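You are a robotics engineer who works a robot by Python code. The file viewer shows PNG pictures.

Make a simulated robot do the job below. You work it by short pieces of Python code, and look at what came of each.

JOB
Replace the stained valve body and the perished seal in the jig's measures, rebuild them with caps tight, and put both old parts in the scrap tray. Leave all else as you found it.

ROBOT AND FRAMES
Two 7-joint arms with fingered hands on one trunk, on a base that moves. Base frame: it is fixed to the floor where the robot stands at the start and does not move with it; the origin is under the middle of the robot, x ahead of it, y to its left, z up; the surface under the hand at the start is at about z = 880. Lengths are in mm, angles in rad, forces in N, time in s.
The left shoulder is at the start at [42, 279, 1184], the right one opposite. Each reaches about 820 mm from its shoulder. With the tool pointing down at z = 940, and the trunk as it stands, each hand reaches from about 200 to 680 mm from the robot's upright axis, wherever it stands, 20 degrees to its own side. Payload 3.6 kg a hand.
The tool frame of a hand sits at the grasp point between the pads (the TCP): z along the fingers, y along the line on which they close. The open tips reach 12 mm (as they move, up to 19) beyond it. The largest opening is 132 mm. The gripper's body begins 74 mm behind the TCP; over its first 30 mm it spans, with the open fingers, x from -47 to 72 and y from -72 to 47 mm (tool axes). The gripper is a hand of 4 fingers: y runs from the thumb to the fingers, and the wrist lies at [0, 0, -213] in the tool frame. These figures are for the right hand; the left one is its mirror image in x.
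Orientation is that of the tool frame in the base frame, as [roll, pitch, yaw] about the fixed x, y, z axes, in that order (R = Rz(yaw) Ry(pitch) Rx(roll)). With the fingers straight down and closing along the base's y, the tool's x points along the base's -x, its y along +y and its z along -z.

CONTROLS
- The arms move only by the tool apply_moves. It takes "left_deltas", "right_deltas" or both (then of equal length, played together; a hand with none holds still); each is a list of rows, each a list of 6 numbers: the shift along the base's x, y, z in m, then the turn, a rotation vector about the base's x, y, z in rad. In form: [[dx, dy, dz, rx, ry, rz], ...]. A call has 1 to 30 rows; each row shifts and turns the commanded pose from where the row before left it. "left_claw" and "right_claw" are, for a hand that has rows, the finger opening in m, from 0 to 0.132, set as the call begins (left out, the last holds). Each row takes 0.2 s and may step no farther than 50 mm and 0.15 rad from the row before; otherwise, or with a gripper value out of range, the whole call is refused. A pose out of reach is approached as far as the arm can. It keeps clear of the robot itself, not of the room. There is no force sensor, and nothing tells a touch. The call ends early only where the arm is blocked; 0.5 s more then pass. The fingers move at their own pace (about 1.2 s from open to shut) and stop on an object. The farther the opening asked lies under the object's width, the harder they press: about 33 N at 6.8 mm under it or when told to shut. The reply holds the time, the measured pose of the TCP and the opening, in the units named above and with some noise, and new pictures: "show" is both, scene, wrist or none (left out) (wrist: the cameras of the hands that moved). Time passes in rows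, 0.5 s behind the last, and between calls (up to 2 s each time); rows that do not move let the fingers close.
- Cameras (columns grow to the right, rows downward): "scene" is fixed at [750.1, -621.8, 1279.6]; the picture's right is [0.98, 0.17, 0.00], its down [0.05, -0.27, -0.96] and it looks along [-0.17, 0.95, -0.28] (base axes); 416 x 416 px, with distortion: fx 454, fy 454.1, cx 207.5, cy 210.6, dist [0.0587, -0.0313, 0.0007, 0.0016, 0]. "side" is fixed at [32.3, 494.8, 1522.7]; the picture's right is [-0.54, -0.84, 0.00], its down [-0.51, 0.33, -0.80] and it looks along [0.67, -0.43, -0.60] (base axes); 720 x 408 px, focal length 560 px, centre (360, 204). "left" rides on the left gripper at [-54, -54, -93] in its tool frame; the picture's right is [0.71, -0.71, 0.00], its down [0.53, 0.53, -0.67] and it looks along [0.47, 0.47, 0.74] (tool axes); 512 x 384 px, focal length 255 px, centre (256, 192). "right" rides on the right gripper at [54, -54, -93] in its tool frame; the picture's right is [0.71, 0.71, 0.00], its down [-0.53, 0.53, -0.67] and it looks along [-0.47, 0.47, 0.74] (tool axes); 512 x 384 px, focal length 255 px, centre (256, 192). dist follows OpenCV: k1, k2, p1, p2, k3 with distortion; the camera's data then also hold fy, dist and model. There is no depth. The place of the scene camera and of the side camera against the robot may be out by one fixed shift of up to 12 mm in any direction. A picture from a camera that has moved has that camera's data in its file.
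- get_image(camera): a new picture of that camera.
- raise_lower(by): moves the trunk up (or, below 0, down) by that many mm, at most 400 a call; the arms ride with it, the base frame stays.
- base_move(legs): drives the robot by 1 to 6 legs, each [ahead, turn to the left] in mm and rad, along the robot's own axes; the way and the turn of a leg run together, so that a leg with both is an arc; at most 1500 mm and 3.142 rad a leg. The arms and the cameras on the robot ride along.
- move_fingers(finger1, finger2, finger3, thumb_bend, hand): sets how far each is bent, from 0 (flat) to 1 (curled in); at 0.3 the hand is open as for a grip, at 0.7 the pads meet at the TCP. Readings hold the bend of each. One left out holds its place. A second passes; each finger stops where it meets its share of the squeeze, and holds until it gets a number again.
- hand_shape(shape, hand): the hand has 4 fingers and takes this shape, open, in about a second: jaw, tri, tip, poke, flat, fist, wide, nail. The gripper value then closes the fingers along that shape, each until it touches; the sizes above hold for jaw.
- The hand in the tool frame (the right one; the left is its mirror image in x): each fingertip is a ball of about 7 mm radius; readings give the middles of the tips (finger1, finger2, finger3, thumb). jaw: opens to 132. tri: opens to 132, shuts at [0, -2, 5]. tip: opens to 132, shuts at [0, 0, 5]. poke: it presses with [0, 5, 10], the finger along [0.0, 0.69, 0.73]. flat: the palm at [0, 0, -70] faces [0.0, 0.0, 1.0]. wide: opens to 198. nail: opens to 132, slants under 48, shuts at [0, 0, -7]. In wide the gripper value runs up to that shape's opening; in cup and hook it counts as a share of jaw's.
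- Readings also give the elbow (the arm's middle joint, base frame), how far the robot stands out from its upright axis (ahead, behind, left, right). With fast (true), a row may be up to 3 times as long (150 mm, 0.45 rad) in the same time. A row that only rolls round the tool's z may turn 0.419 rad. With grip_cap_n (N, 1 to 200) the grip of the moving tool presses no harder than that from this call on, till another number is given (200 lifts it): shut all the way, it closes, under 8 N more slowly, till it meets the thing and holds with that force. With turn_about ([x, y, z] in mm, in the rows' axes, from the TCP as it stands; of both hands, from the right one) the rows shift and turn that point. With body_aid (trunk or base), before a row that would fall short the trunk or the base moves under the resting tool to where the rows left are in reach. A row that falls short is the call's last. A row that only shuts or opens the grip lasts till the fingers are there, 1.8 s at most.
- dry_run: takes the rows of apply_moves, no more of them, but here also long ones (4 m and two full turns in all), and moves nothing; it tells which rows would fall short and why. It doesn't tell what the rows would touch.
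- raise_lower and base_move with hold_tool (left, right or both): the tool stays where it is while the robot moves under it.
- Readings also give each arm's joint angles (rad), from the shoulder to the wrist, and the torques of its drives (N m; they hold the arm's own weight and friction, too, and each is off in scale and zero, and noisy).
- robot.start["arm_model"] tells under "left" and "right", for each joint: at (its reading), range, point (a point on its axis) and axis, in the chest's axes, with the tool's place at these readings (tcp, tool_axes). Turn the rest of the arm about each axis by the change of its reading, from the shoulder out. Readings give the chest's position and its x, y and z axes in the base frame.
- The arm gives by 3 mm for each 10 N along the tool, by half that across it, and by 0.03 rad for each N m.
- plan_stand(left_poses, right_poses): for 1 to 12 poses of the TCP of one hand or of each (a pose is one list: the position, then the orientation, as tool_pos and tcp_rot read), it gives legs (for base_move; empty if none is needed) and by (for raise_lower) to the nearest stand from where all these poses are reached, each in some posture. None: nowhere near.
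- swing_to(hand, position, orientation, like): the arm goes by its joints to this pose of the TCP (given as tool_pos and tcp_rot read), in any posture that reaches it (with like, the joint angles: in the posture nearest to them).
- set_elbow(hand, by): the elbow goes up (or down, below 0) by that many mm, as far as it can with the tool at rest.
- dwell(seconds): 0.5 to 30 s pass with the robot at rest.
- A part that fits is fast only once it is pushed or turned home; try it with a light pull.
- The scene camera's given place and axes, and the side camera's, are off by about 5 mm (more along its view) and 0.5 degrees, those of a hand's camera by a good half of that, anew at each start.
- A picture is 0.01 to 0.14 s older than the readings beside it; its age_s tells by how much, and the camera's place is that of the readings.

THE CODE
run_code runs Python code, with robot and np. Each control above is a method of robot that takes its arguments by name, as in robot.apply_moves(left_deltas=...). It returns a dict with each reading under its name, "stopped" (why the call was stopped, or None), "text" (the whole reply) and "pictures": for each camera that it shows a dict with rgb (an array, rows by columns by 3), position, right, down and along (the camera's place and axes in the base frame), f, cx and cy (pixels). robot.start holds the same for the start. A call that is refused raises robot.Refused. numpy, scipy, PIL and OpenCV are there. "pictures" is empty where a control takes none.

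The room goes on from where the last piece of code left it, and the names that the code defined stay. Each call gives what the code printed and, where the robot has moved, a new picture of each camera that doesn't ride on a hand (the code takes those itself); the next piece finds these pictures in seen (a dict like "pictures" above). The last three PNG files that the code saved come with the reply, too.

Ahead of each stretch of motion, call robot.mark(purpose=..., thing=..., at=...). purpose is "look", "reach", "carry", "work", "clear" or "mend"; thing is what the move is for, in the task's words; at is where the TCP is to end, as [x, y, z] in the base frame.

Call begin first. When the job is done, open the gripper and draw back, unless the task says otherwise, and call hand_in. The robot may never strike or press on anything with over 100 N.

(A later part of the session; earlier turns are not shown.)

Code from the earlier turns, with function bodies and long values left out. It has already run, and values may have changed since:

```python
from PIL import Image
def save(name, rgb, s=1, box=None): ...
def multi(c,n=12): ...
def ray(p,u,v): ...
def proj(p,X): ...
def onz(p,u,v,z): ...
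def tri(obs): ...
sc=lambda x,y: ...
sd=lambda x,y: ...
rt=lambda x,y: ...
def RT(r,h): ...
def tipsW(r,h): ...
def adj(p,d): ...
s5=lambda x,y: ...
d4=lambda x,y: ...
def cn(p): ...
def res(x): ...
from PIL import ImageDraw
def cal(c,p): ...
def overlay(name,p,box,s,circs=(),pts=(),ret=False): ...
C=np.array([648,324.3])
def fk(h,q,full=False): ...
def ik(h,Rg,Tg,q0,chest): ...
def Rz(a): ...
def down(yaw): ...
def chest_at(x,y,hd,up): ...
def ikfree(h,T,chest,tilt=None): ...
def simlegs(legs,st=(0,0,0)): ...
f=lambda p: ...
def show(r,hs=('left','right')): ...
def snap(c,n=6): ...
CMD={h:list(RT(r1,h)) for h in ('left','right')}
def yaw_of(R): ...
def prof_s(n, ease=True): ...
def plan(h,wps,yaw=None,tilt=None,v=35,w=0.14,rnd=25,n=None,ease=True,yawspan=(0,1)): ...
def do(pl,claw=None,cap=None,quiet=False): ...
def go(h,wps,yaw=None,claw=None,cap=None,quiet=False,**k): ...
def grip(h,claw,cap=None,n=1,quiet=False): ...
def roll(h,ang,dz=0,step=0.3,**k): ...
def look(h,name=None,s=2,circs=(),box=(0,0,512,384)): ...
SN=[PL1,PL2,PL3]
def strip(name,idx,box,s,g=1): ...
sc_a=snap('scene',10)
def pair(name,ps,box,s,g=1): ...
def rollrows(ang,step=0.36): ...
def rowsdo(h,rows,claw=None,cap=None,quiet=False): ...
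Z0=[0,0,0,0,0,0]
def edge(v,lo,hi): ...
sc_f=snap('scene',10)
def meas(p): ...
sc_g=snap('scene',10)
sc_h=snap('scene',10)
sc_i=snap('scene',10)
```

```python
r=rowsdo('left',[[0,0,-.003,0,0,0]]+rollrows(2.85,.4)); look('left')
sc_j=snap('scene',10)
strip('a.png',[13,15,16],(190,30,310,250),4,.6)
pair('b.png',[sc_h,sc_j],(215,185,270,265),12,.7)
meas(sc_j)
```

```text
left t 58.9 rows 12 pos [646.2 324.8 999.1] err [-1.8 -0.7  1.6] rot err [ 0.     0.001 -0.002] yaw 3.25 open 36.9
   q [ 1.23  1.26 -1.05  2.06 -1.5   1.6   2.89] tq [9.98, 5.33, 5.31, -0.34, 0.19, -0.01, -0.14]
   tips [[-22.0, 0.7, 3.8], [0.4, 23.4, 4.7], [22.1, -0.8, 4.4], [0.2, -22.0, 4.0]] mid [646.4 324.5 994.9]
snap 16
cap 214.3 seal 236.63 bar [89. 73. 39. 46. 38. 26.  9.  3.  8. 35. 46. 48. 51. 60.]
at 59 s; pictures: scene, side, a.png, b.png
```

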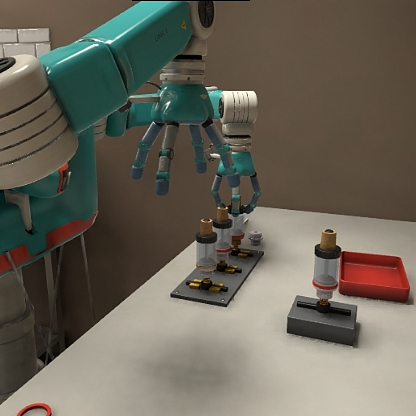

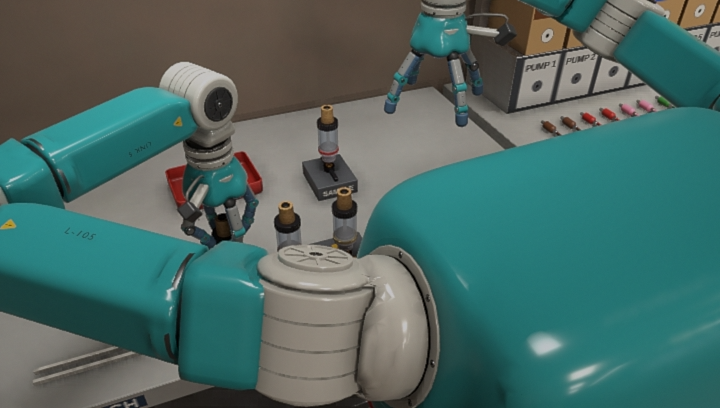

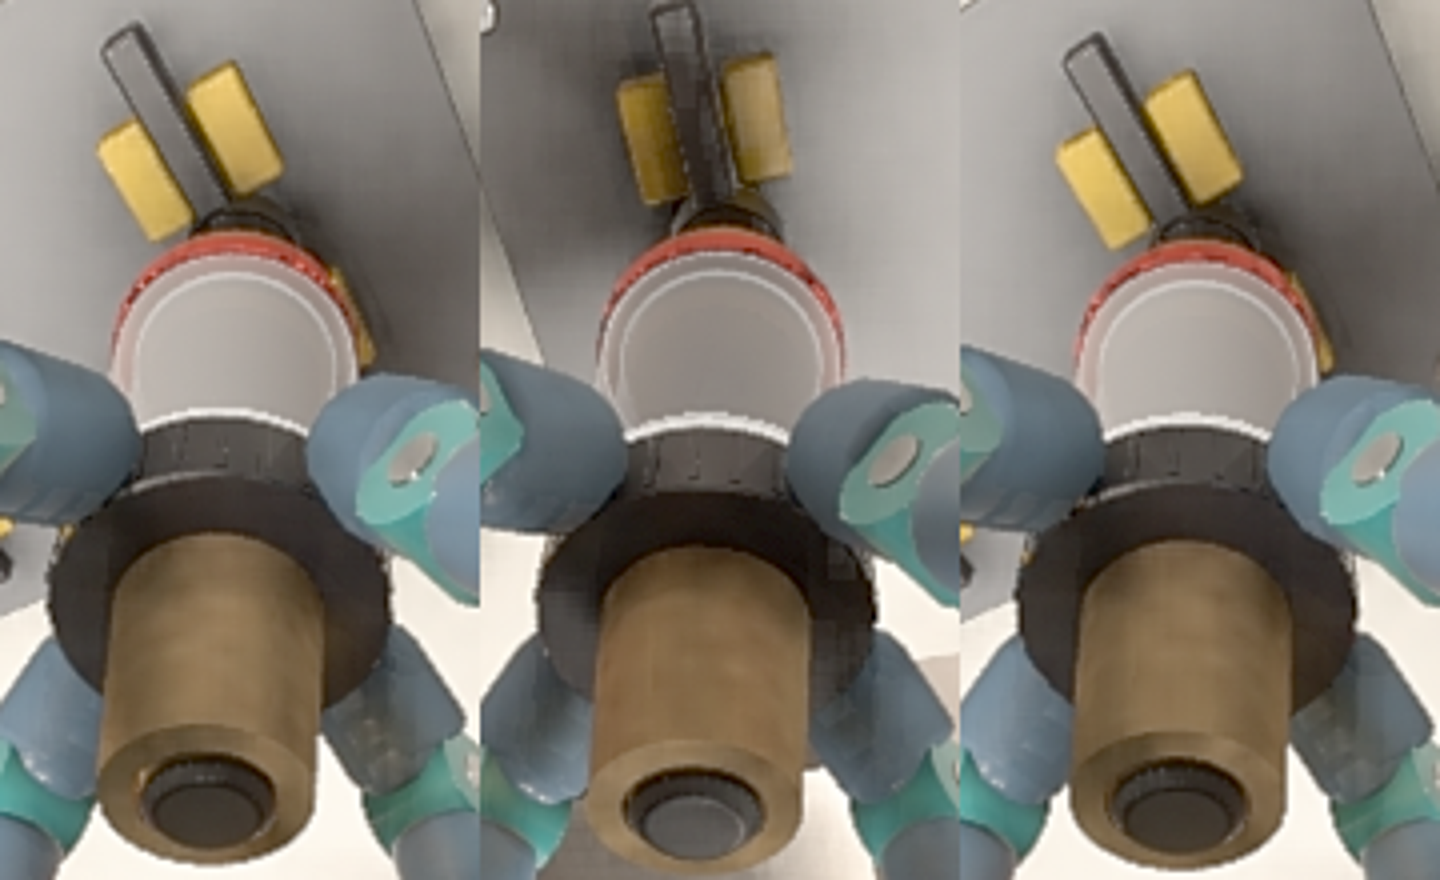

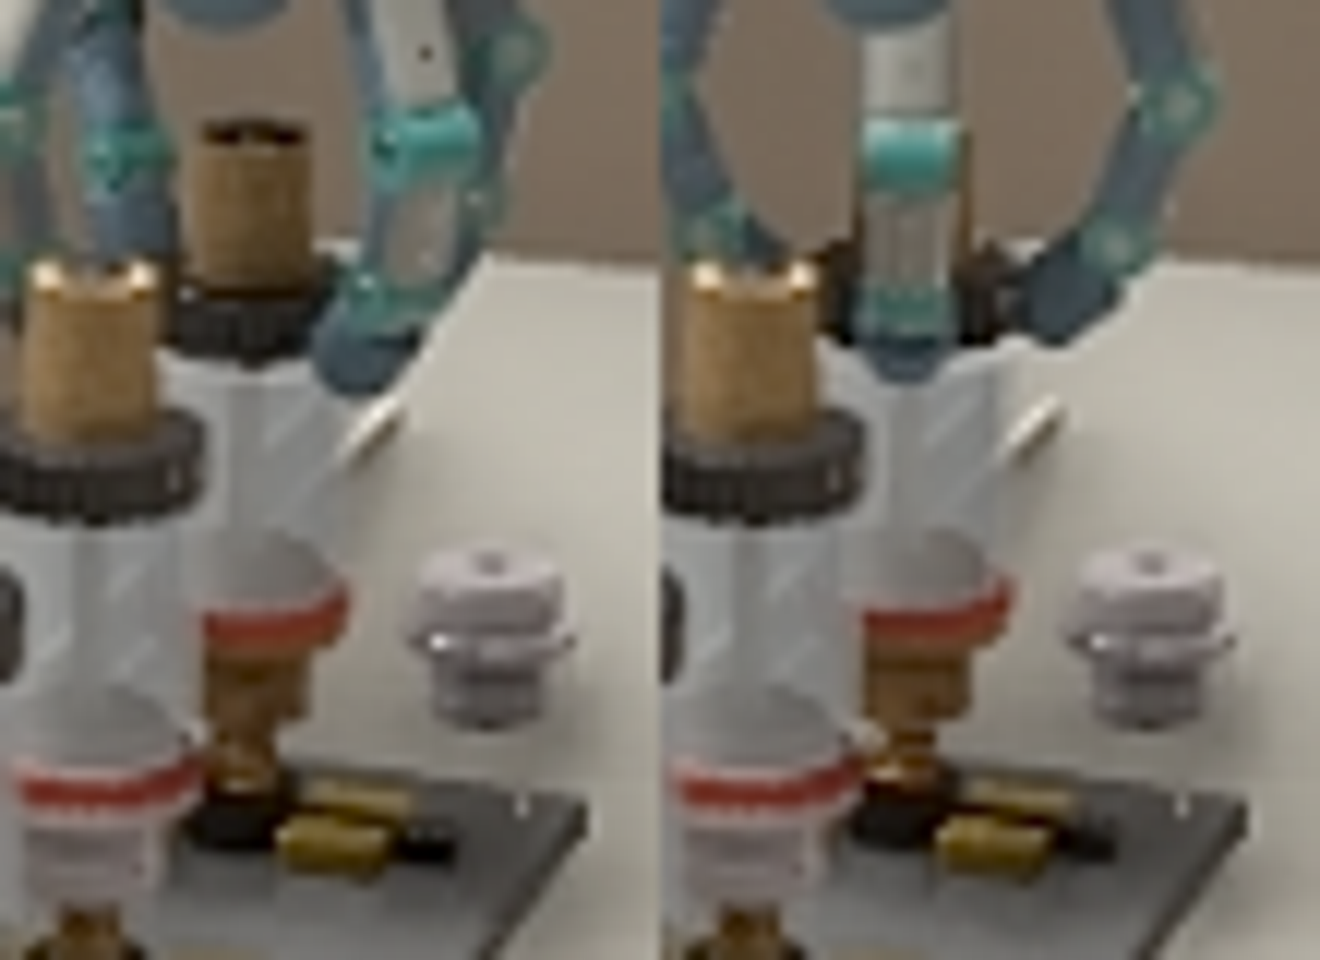

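```python
r=rowsdo('left',[[0,0,.002,0,0,0]]*2); look('left')
sc_k=snap('scene',10)
strip('a.png',[16,17],(190,30,310,250),5,.6)
pair('b.png',[sc_j,sc_k],(215,185,270,265),12,.7)
meas(sc_k)
```

```text
left t 59.8 rows 2 pos [ 646.4  324.8 1001.6] err [-1.6 -0.7  0.1] rot err [ 0.     0.001 -0.003] yaw 3.25 open 36.9
   q [ 1.23  1.26 -1.04  2.06 -1.49  1.6   2.89] tq [10.96, 4.83, 5.17, -0.74, 0.05, -0.01, -0.19]
   tips [[-22.0, 0.7, 3.8], [0.4, 23.4, 4.7], [22.1, -0.8, 4.4], [0.2, -22.0, 4.0]] mid [646.6 324.5 997.4]
snap 17
cap 212.87 seal 235.17 bar [91. 76. 44. 32. 19.  8.  7. 17. 27. 32. 37. 40. 49. 60.]
at 60 s; pictures: scene, side, a.png, b.png
```

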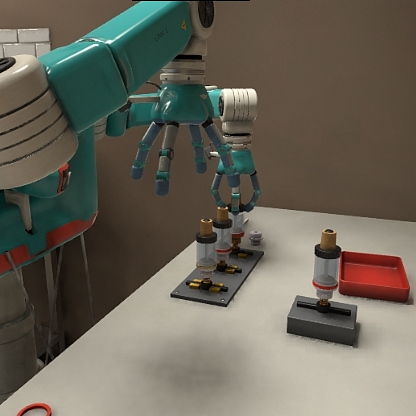

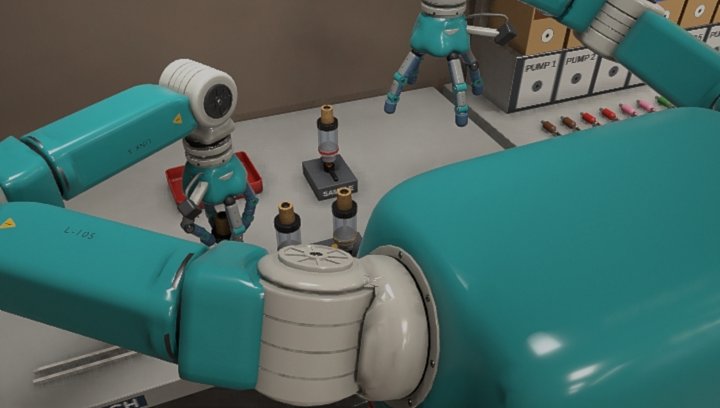

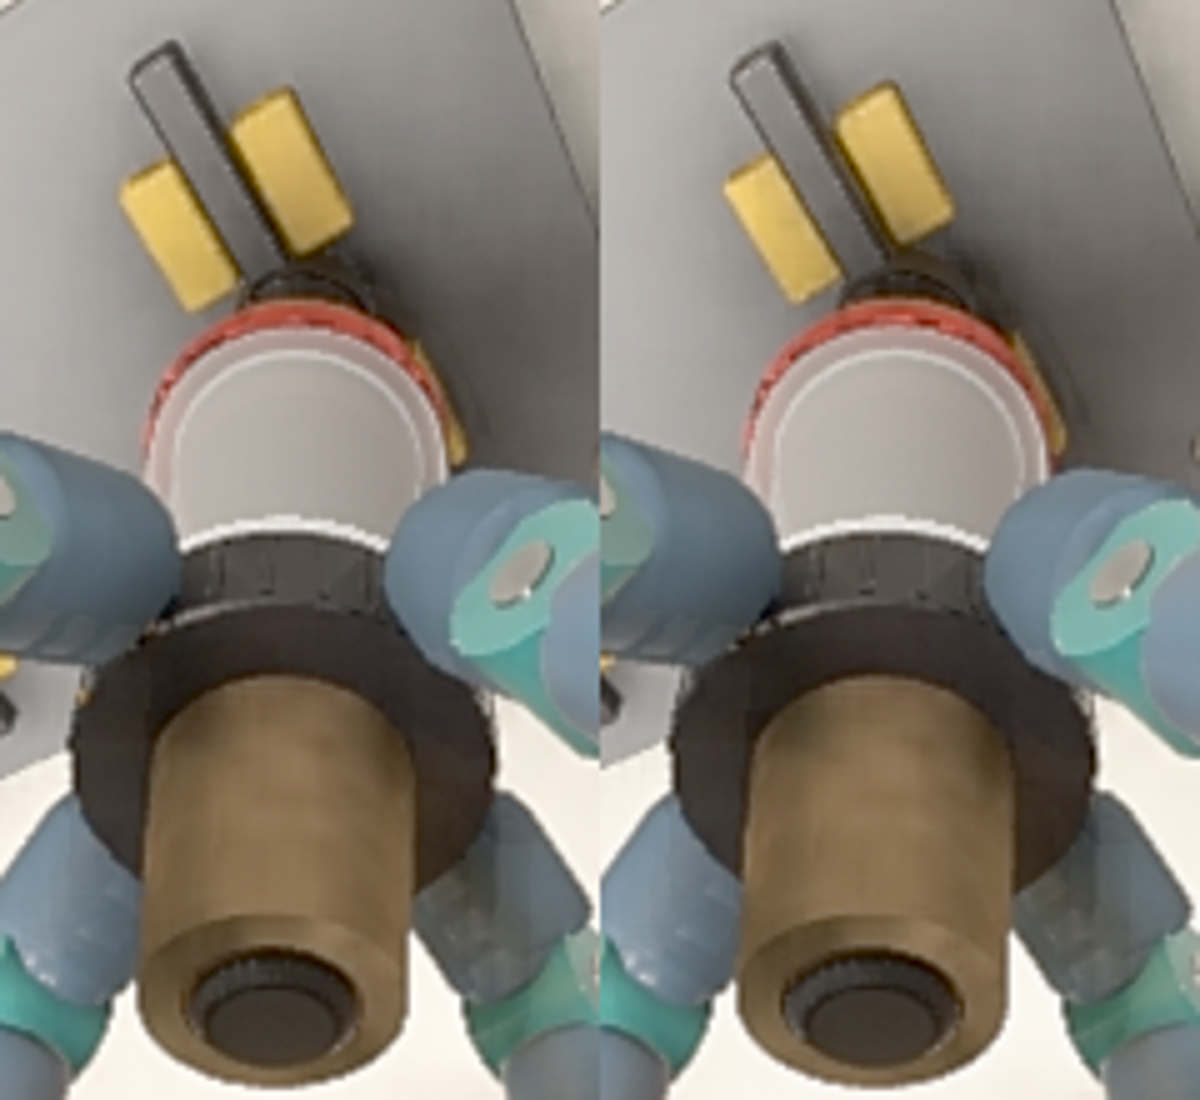

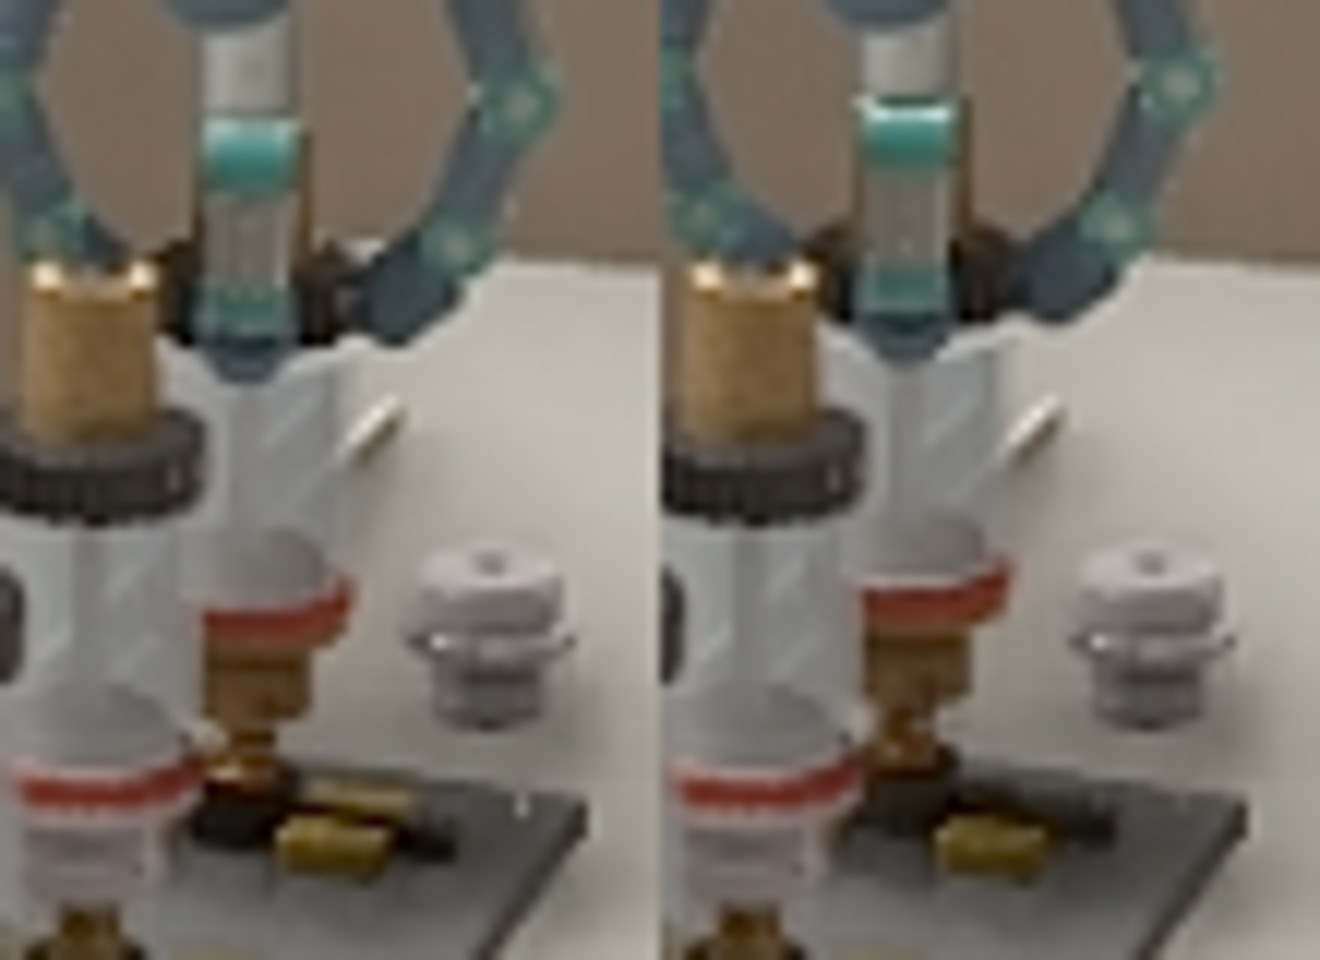

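```python
def rise(p):
    I=p['rgb'].astype(float)
    col=I[:,246:253].mean(1); g=col.mean(1); red=col[:,0]-col[:,1]
    def cross(v,lo,hi,th,up):
        for k in range(lo,hi):
            if (v[k]<th<=v[k+1]) if up else (v[k]>=th>v[k+1]): return k+.5+(th-v[k])/(v[k+1]-v[k])
    s=cross(red,88,100,red[85:100].max()*.5,False)
    c=cross(g,125,145,(g[122:127].mean()+g[139:142].mean())/2,False)
    # heights in the tool frame, taking both edges at their known radii on the tool axis
    R,T=RT(p['r'],p['h']); o=(p['position']-T)@R
    def zt(v,rad):
        d=ray(p,249.5,v)[1]@R; return o[2]+d[2]*(np.hypot(*o[:2])-rad)/np.hypot(*d[:2])
    return round(s,2),round(c,2),round(zt(s,18.5),1),round(zt(c,20),1),round(zt(s,18.5)-zt(c,20),1)
for i in (2,7,11,14,5,6,10,13,16,17,12,15): print(i,rise(SN[i]))
strip('a.png',[5,10,13,16],(225,120,275,150),7,.8)
```

```text
2 (np.float64(95.11), np.float64(132.94), np.float64(60.1), np.float64(12.0), np.float64(48.1))
7 (np.float64(95.11), np.float64(134.23), np.float64(59.8), np.float64(10.4), np.float64(49.4))
11 (np.float64(95.14), np.float64(134.9), np.float64(58.0), np.float64(8.8), np.float64(49.2))
14 (np.float64(95.52), np.float64(136.55), np.float64(55.0), np.float64(5.6), np.float64(49.4))
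5 (np.float64(94.43), np.float64(132.68), np.float64(57.1), np.float64(8.9), np.float64(48.1))
6 (np.float64(95.1), np.float64(132.26), np.float64(55.1), np.float64(9.0), np.float64(46.1))
10 (np.float64(94.97), np.float64(134.48), np.float64(53.8), np.float64(6.2), np.float64(47.6))
13 (np.float64(93.94), np.float64(134.53), np.float64(56.5), np.float64(6.6), np.float64(49.9))
16 (np.float64(95.89), np.float64(136.48), np.float64(52.1), np.float64(4.0), np.float64(48.1))
17 (np.float64(95.8), np.float64(136.47), np.float64(56.1), np.float64(6.4), np.float64(49.7))
12 (np.float64(91.74), np.float64(134.94), np.float64(63.5), np.float64(9.1), np.float64(54.5))
15 (np.float64(92.39), np.float64(137.45), np.float64(62.4), np.float64(6.9), np.float64(55.5))
at 60 s; pictures: a.png
```

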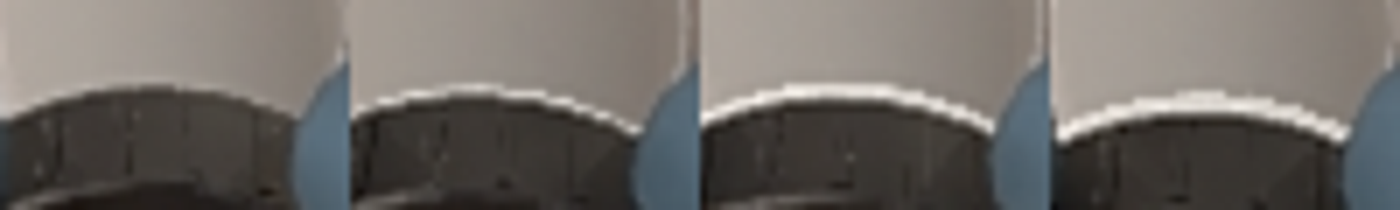

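```python
r=rowsdo('left',[[0,0,-.0035,0,0,0]],quiet=True)
r=rowsdo('left',[Z0,Z0]+rollrows(-5.7,.41),claw=56,quiet=True)
sc_l=snap('scene',10); meas(sc_l)
r=grip('left',25); look('left')
r=rowsdo('left',[[0,0,.0025,0,0,0]]+rollrows(2.85,.4)); look('left')
sc_m=snap('scene',10)
strip('a.png',[16,18,19],(190,30,310,250),4,.6)
pair('b.png',[sc_l,sc_m],(215,185,270,265),12,.7)
meas(sc_m)
```

```text
cap 214.91 seal 237.06 bar [92. 75. 41. 44. 43. 24. 23.  1.  1. 27. 41. 44. 48. 59.]
left t 66.6 rows 1 pos [646.9 324.3 997.8] err [-1.1 -1.2 -0.2] rot err [0.    0.005 0.001] yaw -2.45 open 36.6
   q [ 1.16  1.23 -0.95  2.05 -1.52  1.66 -2.8 ] tq [10.61, 5.17, 5.28, -0.26, 0.16, 0.01, -0.18]
   tips [[-22.4, 0.2, 3.8], [0.7, 23.4, 3.9], [22.7, 0.5, 4.1], [0.1, -21.4, 3.9]] mid [647.5 324.  993.9]
snap 18
left t 69.4 rows 12 pos [ 646.7  325.3 1002.8] err [-1.3 -0.2  2.3] rot err [-0.001 -0.001 -0.   ] yaw 0.4 open 36.8
   q [ 1.2   1.25 -1.    2.06 -1.51  1.63  0.05] tq [9.89, 5.28, 4.97, -0.58, 0.16, -0.03, -0.24]
   tips [[-22.4, 0.2, 3.8], [0.7, 23.4, 3.9], [21.2, 0.7, 3.3], [0.1, -21.4, 3.9]] mid [646.5 326.  999.1]
snap 19
cap 214.1 seal 236.49 bar [93. 76. 40. 46. 42. 22.  7.  3.  5. 32. 43. 47. 49. 56.]
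at 69 s; pictures: scene, side, a.png, b.png
```

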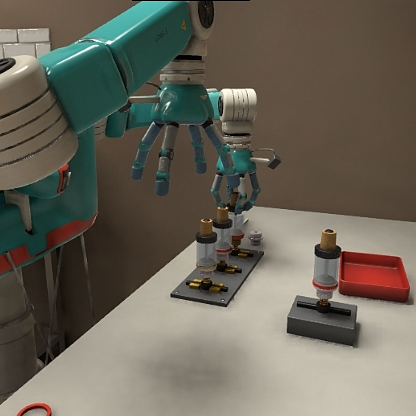

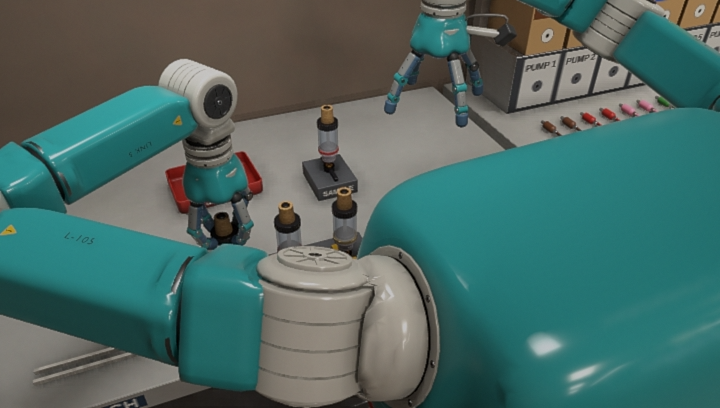

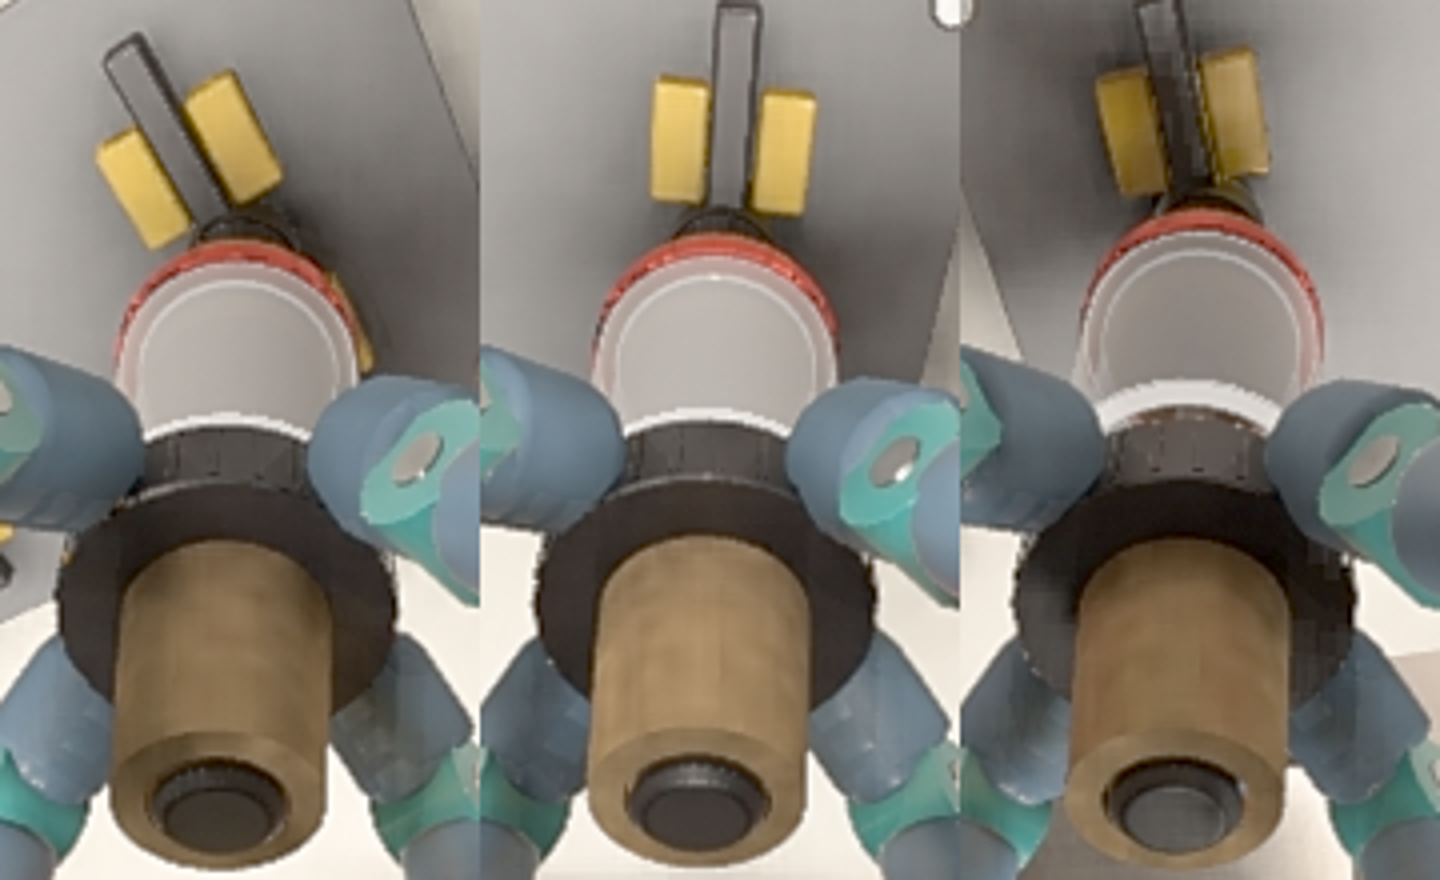

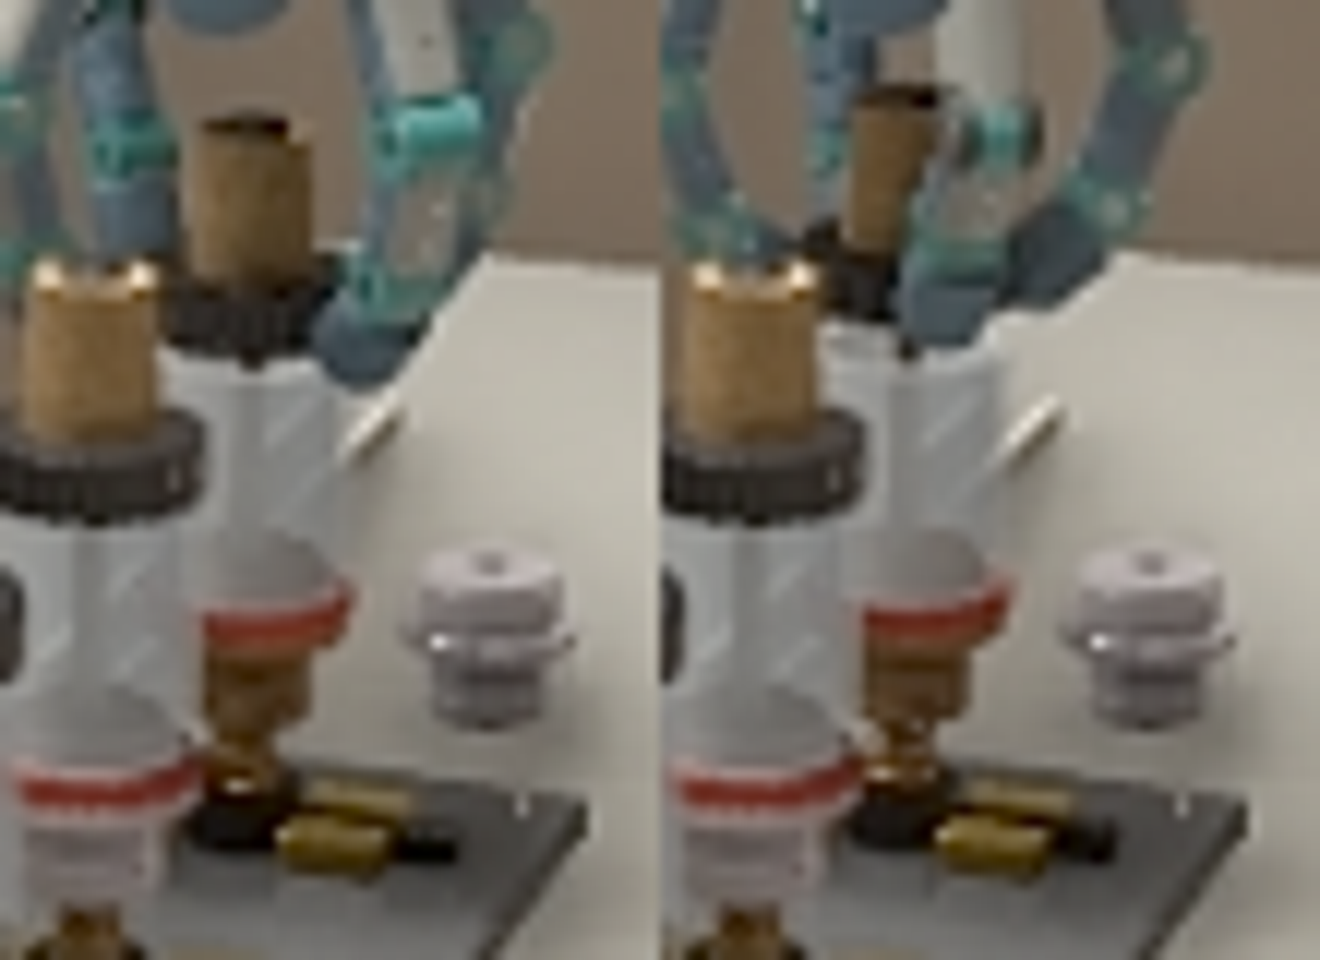

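```python
robot.mark(purpose='carry',thing='cap of the measure with the stained valve body',at=[763,280,893])
r=rowsdo('left',[[0,0,.003,0,0,0]]*2); look('left')
sc_n=snap('scene',10)
strip('a.png',[19,20],(190,30,310,250),5,.6)
pair('b.png',[sc_m,sc_n],(215,185,270,265),12,.7)
meas(sc_n)
```

```text
left t 70.1 rows 2 pos [ 647.2  324.3 1007.2] err [-0.8 -1.2  0.7] rot err [-0.    -0.001 -0.004] yaw 0.4 open 36.8
   q [ 1.21  1.25 -0.99  2.06 -1.5   1.64  0.05] tq [10.53, 5.33, 4.92, -0.38, 0.07, 0.01, -0.21]
   tips [[-22.4, 0.2, 3.8], [0.7, 23.4, 3.9], [21.2, 0.7, 3.3], [0.1, -21.4, 3.9]] mid [ 647.   325.  1003.5]
snap 20
cap 212.2 seal 237.03 bar [93. 77. 42. 46. 47. 25. 34.  0.  0. 29. 45. 48. 50. 57.]
at 70 s; pictures: scene, side, a.png, b.png
```

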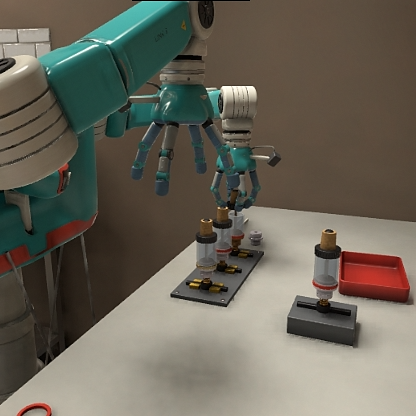

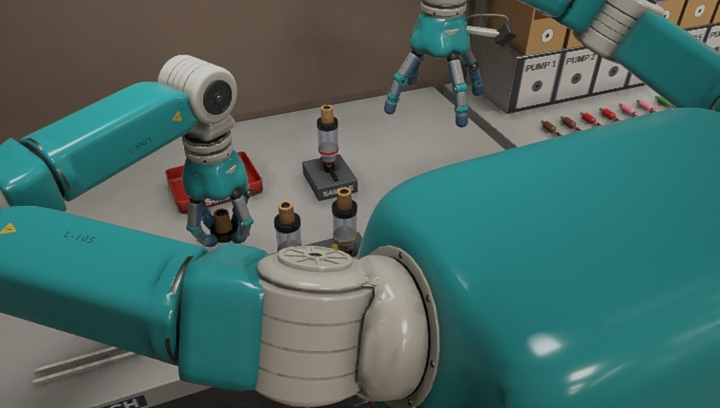

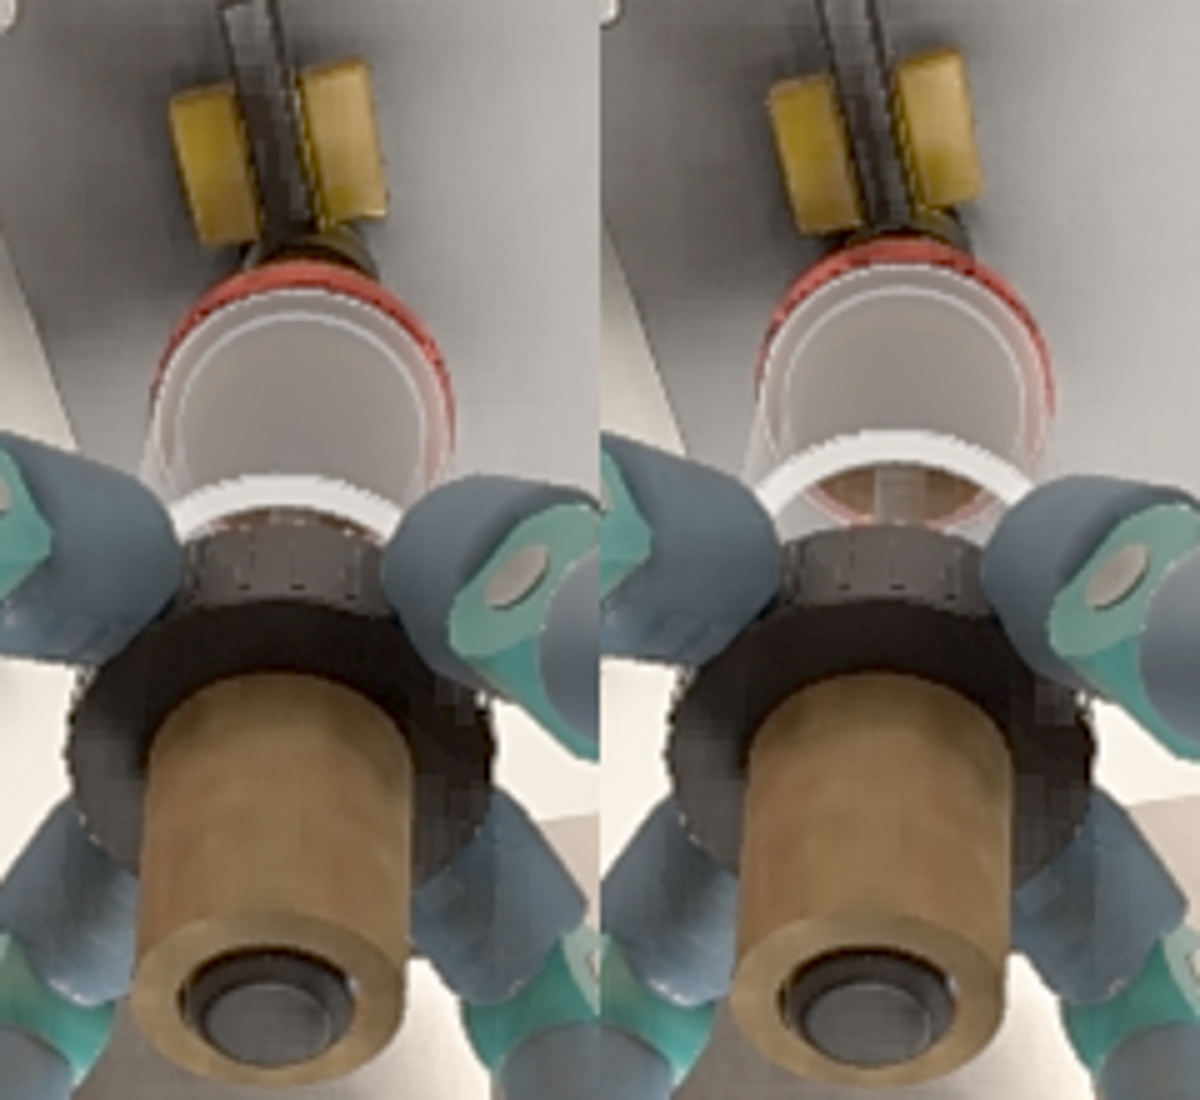

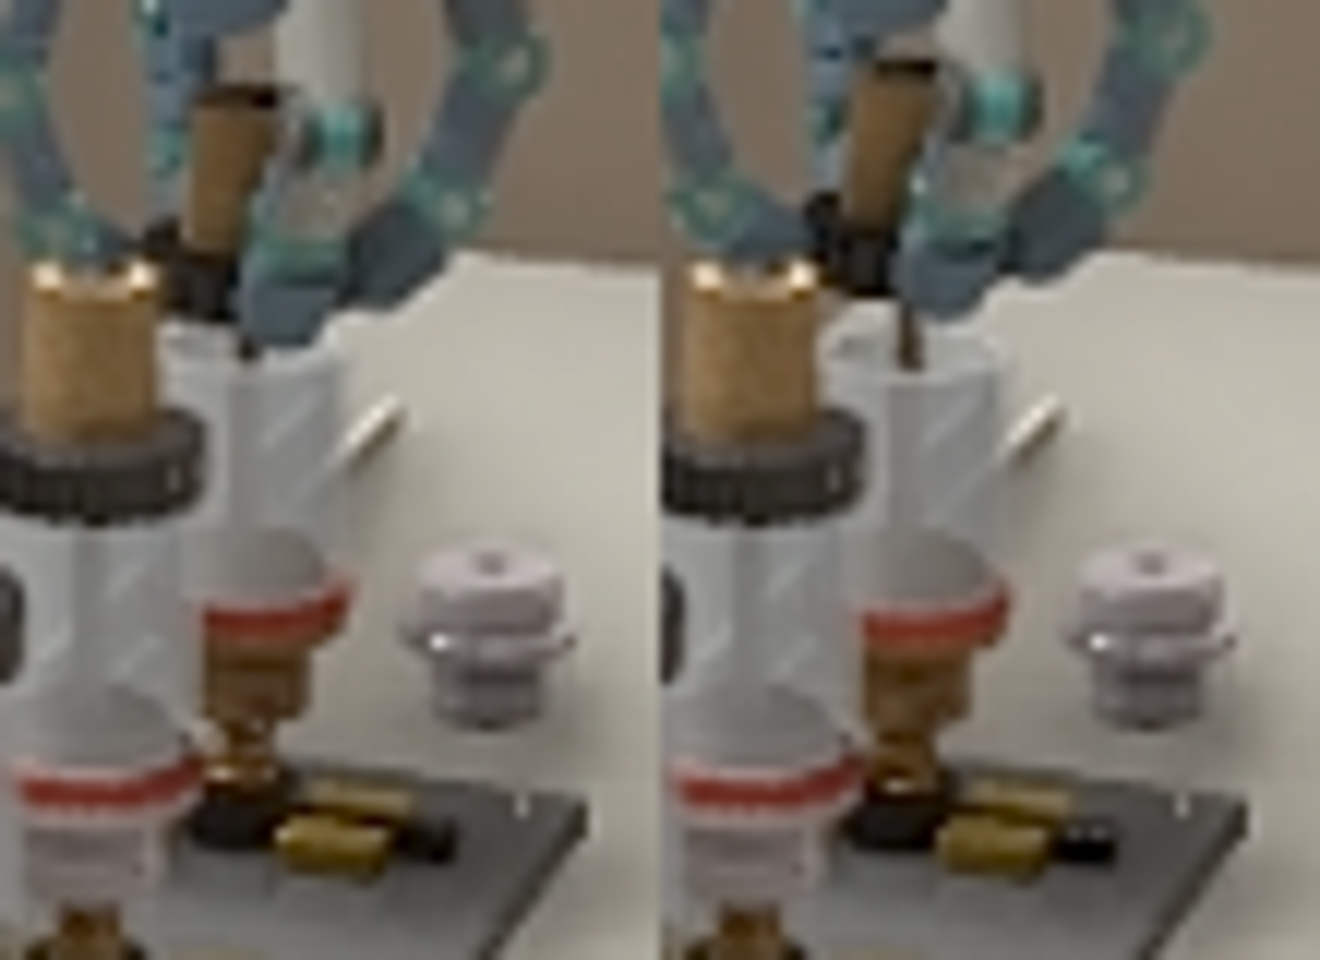

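```python
T=CMD['left'][1]
r=go('left',[T+[0,0,38]],v=12); look('left','a.png',2.5)
sc_o=snap('scene',10)
overlay('b.png',cal('scene',sc_o),(215,165,275,265),11,[(*C,z,3) for z in (990,1000,1010)]+[(*C,985,18.5)])
meas(sc_o)
```

```text
left t 71.5 rows 5 pos [ 647.1  323.5 1045.4] err [-0.9 -2.   0.9] rot err [-0.    -0.001 -0.004] yaw 0.4 open 36.8
   q [ 1.28  1.26 -0.95  2.04 -1.42  1.71  0.04] tq [10.91, 5.46, 5.21, -0.78, 0.14, 0.04, -0.2]
   tips [[-22.4, 0.2, 3.8], [0.7, 23.4, 3.9], [21.2, 0.7, 3.3], [0.1, -21.4, 3.9]] mid [ 646.9  324.2 1041.7]
snap 21
cap 216.87 seal 237.02 bar [93. 77. 43. 46. 47. 24. 39.  0.  0. 36. 53. 55. 57. 64.]
at 71 s; pictures: scene, side, a.png, b.png
```

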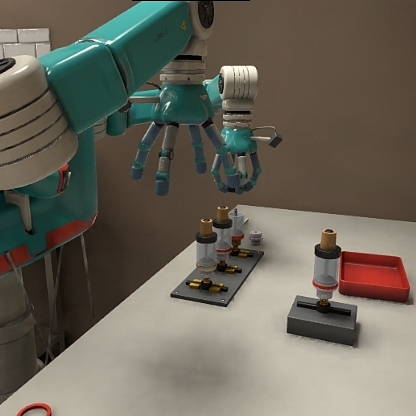

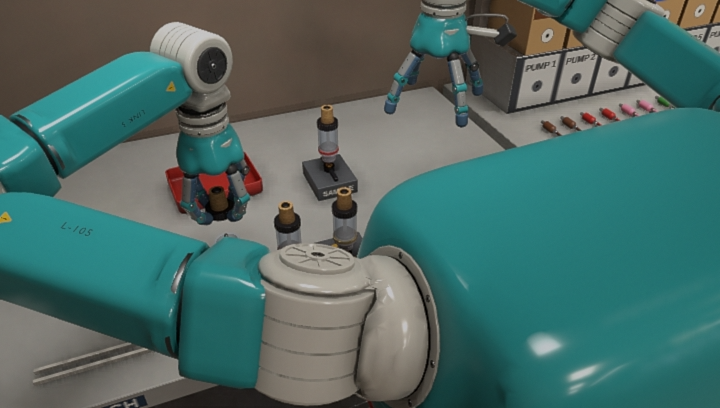

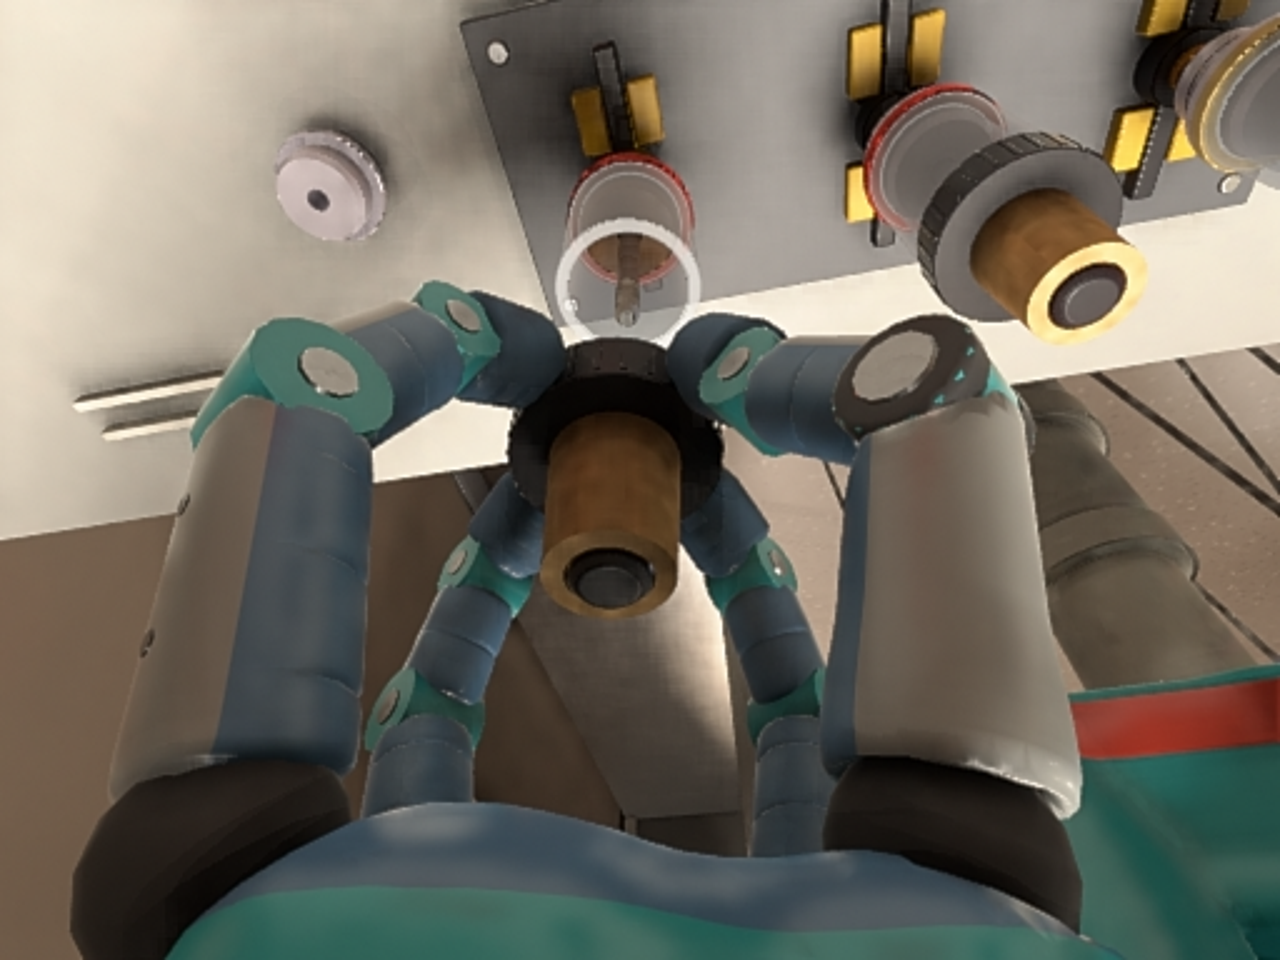

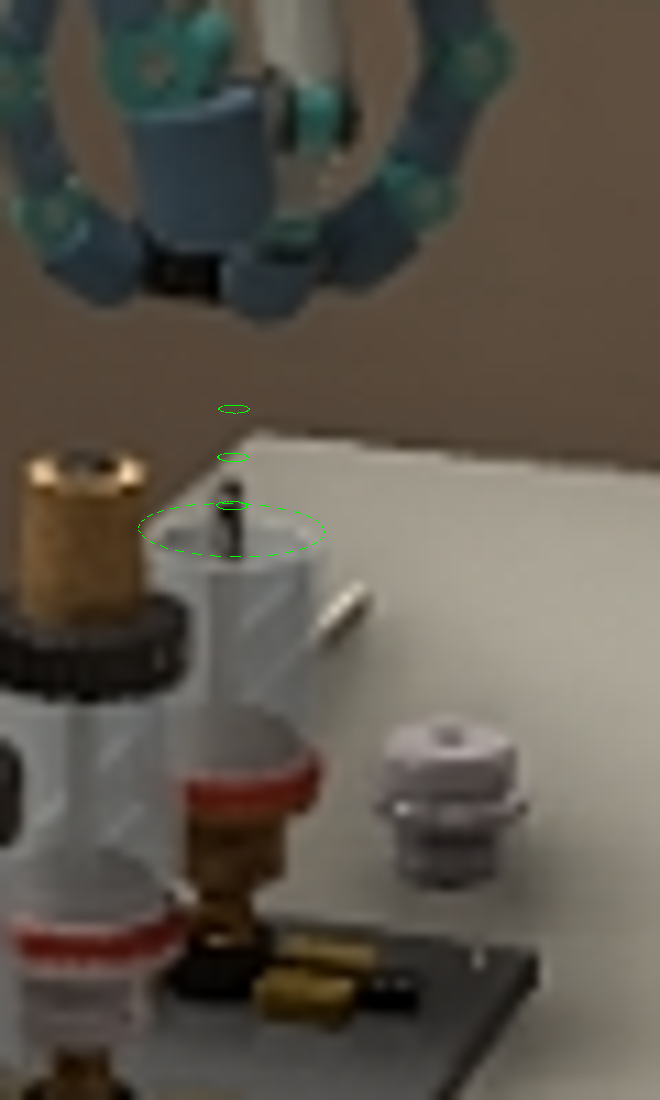

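```python
for u,v in [(497,52),(572,305),(1229,184)]: print(onz(SN[21],u/2.5,v/2.5,887).round(1))
print(onz(SN[21],318/2.5,199/2.5,910))
F=dict(s1=np.array([563.1,120.4,887]),s2=np.array([651.4,103.5,887]),s3=np.array([610.3,366,887]),s4=np.array([698.6,349,887]),V=np.array([686,423.4,910]))
cand=[]
for i,p in enumerate(SN):
    for n,X in F.items():
        if (X-p['position'])@p['along']<30: continue
        u,v=proj(p,X)[0]
        if 6<u<506 and 3<v<378: cand.append((i,n,u,v))
print(len(cand))
def montage(name,cand,w=16,s=4,cols=10):
    rows=(len(cand)+cols-1)//cols; im=Image.new('RGB',(cols*2*w*s,rows*2*w*s)); d=ImageDraw.Draw(im)
    for k,(i,n,u,v) in enumerate(cand):
        x0,y0=int(u)-w,int(v)-w
        c=Image.fromarray(SN[i]['rgb']).crop((x0,y0,x0+2*w,y0+2*w)).resize((2*w*s,2*w*s),Image.BICUBIC)
        X,Y=(k%cols)*2*w*s,(k//cols)*2*w*s; im.paste(c,(X,Y)); d.text((X+2,Y+2),f'{k}:{i}{n}',fill=(0,255,0))
        a,b=X+(u-x0)*s,Y+(v-y0)*s; d.line([(a-3,b),(a+3,b)],fill=(255,0,255)); d.line([(a,b-3),(a,b+3)],fill=(255,0,255))
    im.save(name)
montage('a.png',cand)
for i in (0,2,5,21):
    p=SN[i];R,T=RT(p['r'],'left');print(((p['position']-T)@R).round(2),(p['along']@R).round(4))
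```

```text
[702.7 352.3 887. ]
[612.3 369.5 887. ]
[562.7 120.2 887. ]
[690.55986286 426.22419904 910.        ]
82
[-54.19 -55.05 -92.59] [0.4719 0.4732 0.744 ]
[-55.21 -54.79 -92.12] [0.4748 0.4719 0.7428]
[-54.25 -53.34 -93.01] [0.4715 0.4722 0.7447]
[-53.97 -53.22 -93.41] [0.4723 0.4713 0.7448]
at 71 s; pictures: a.png
```

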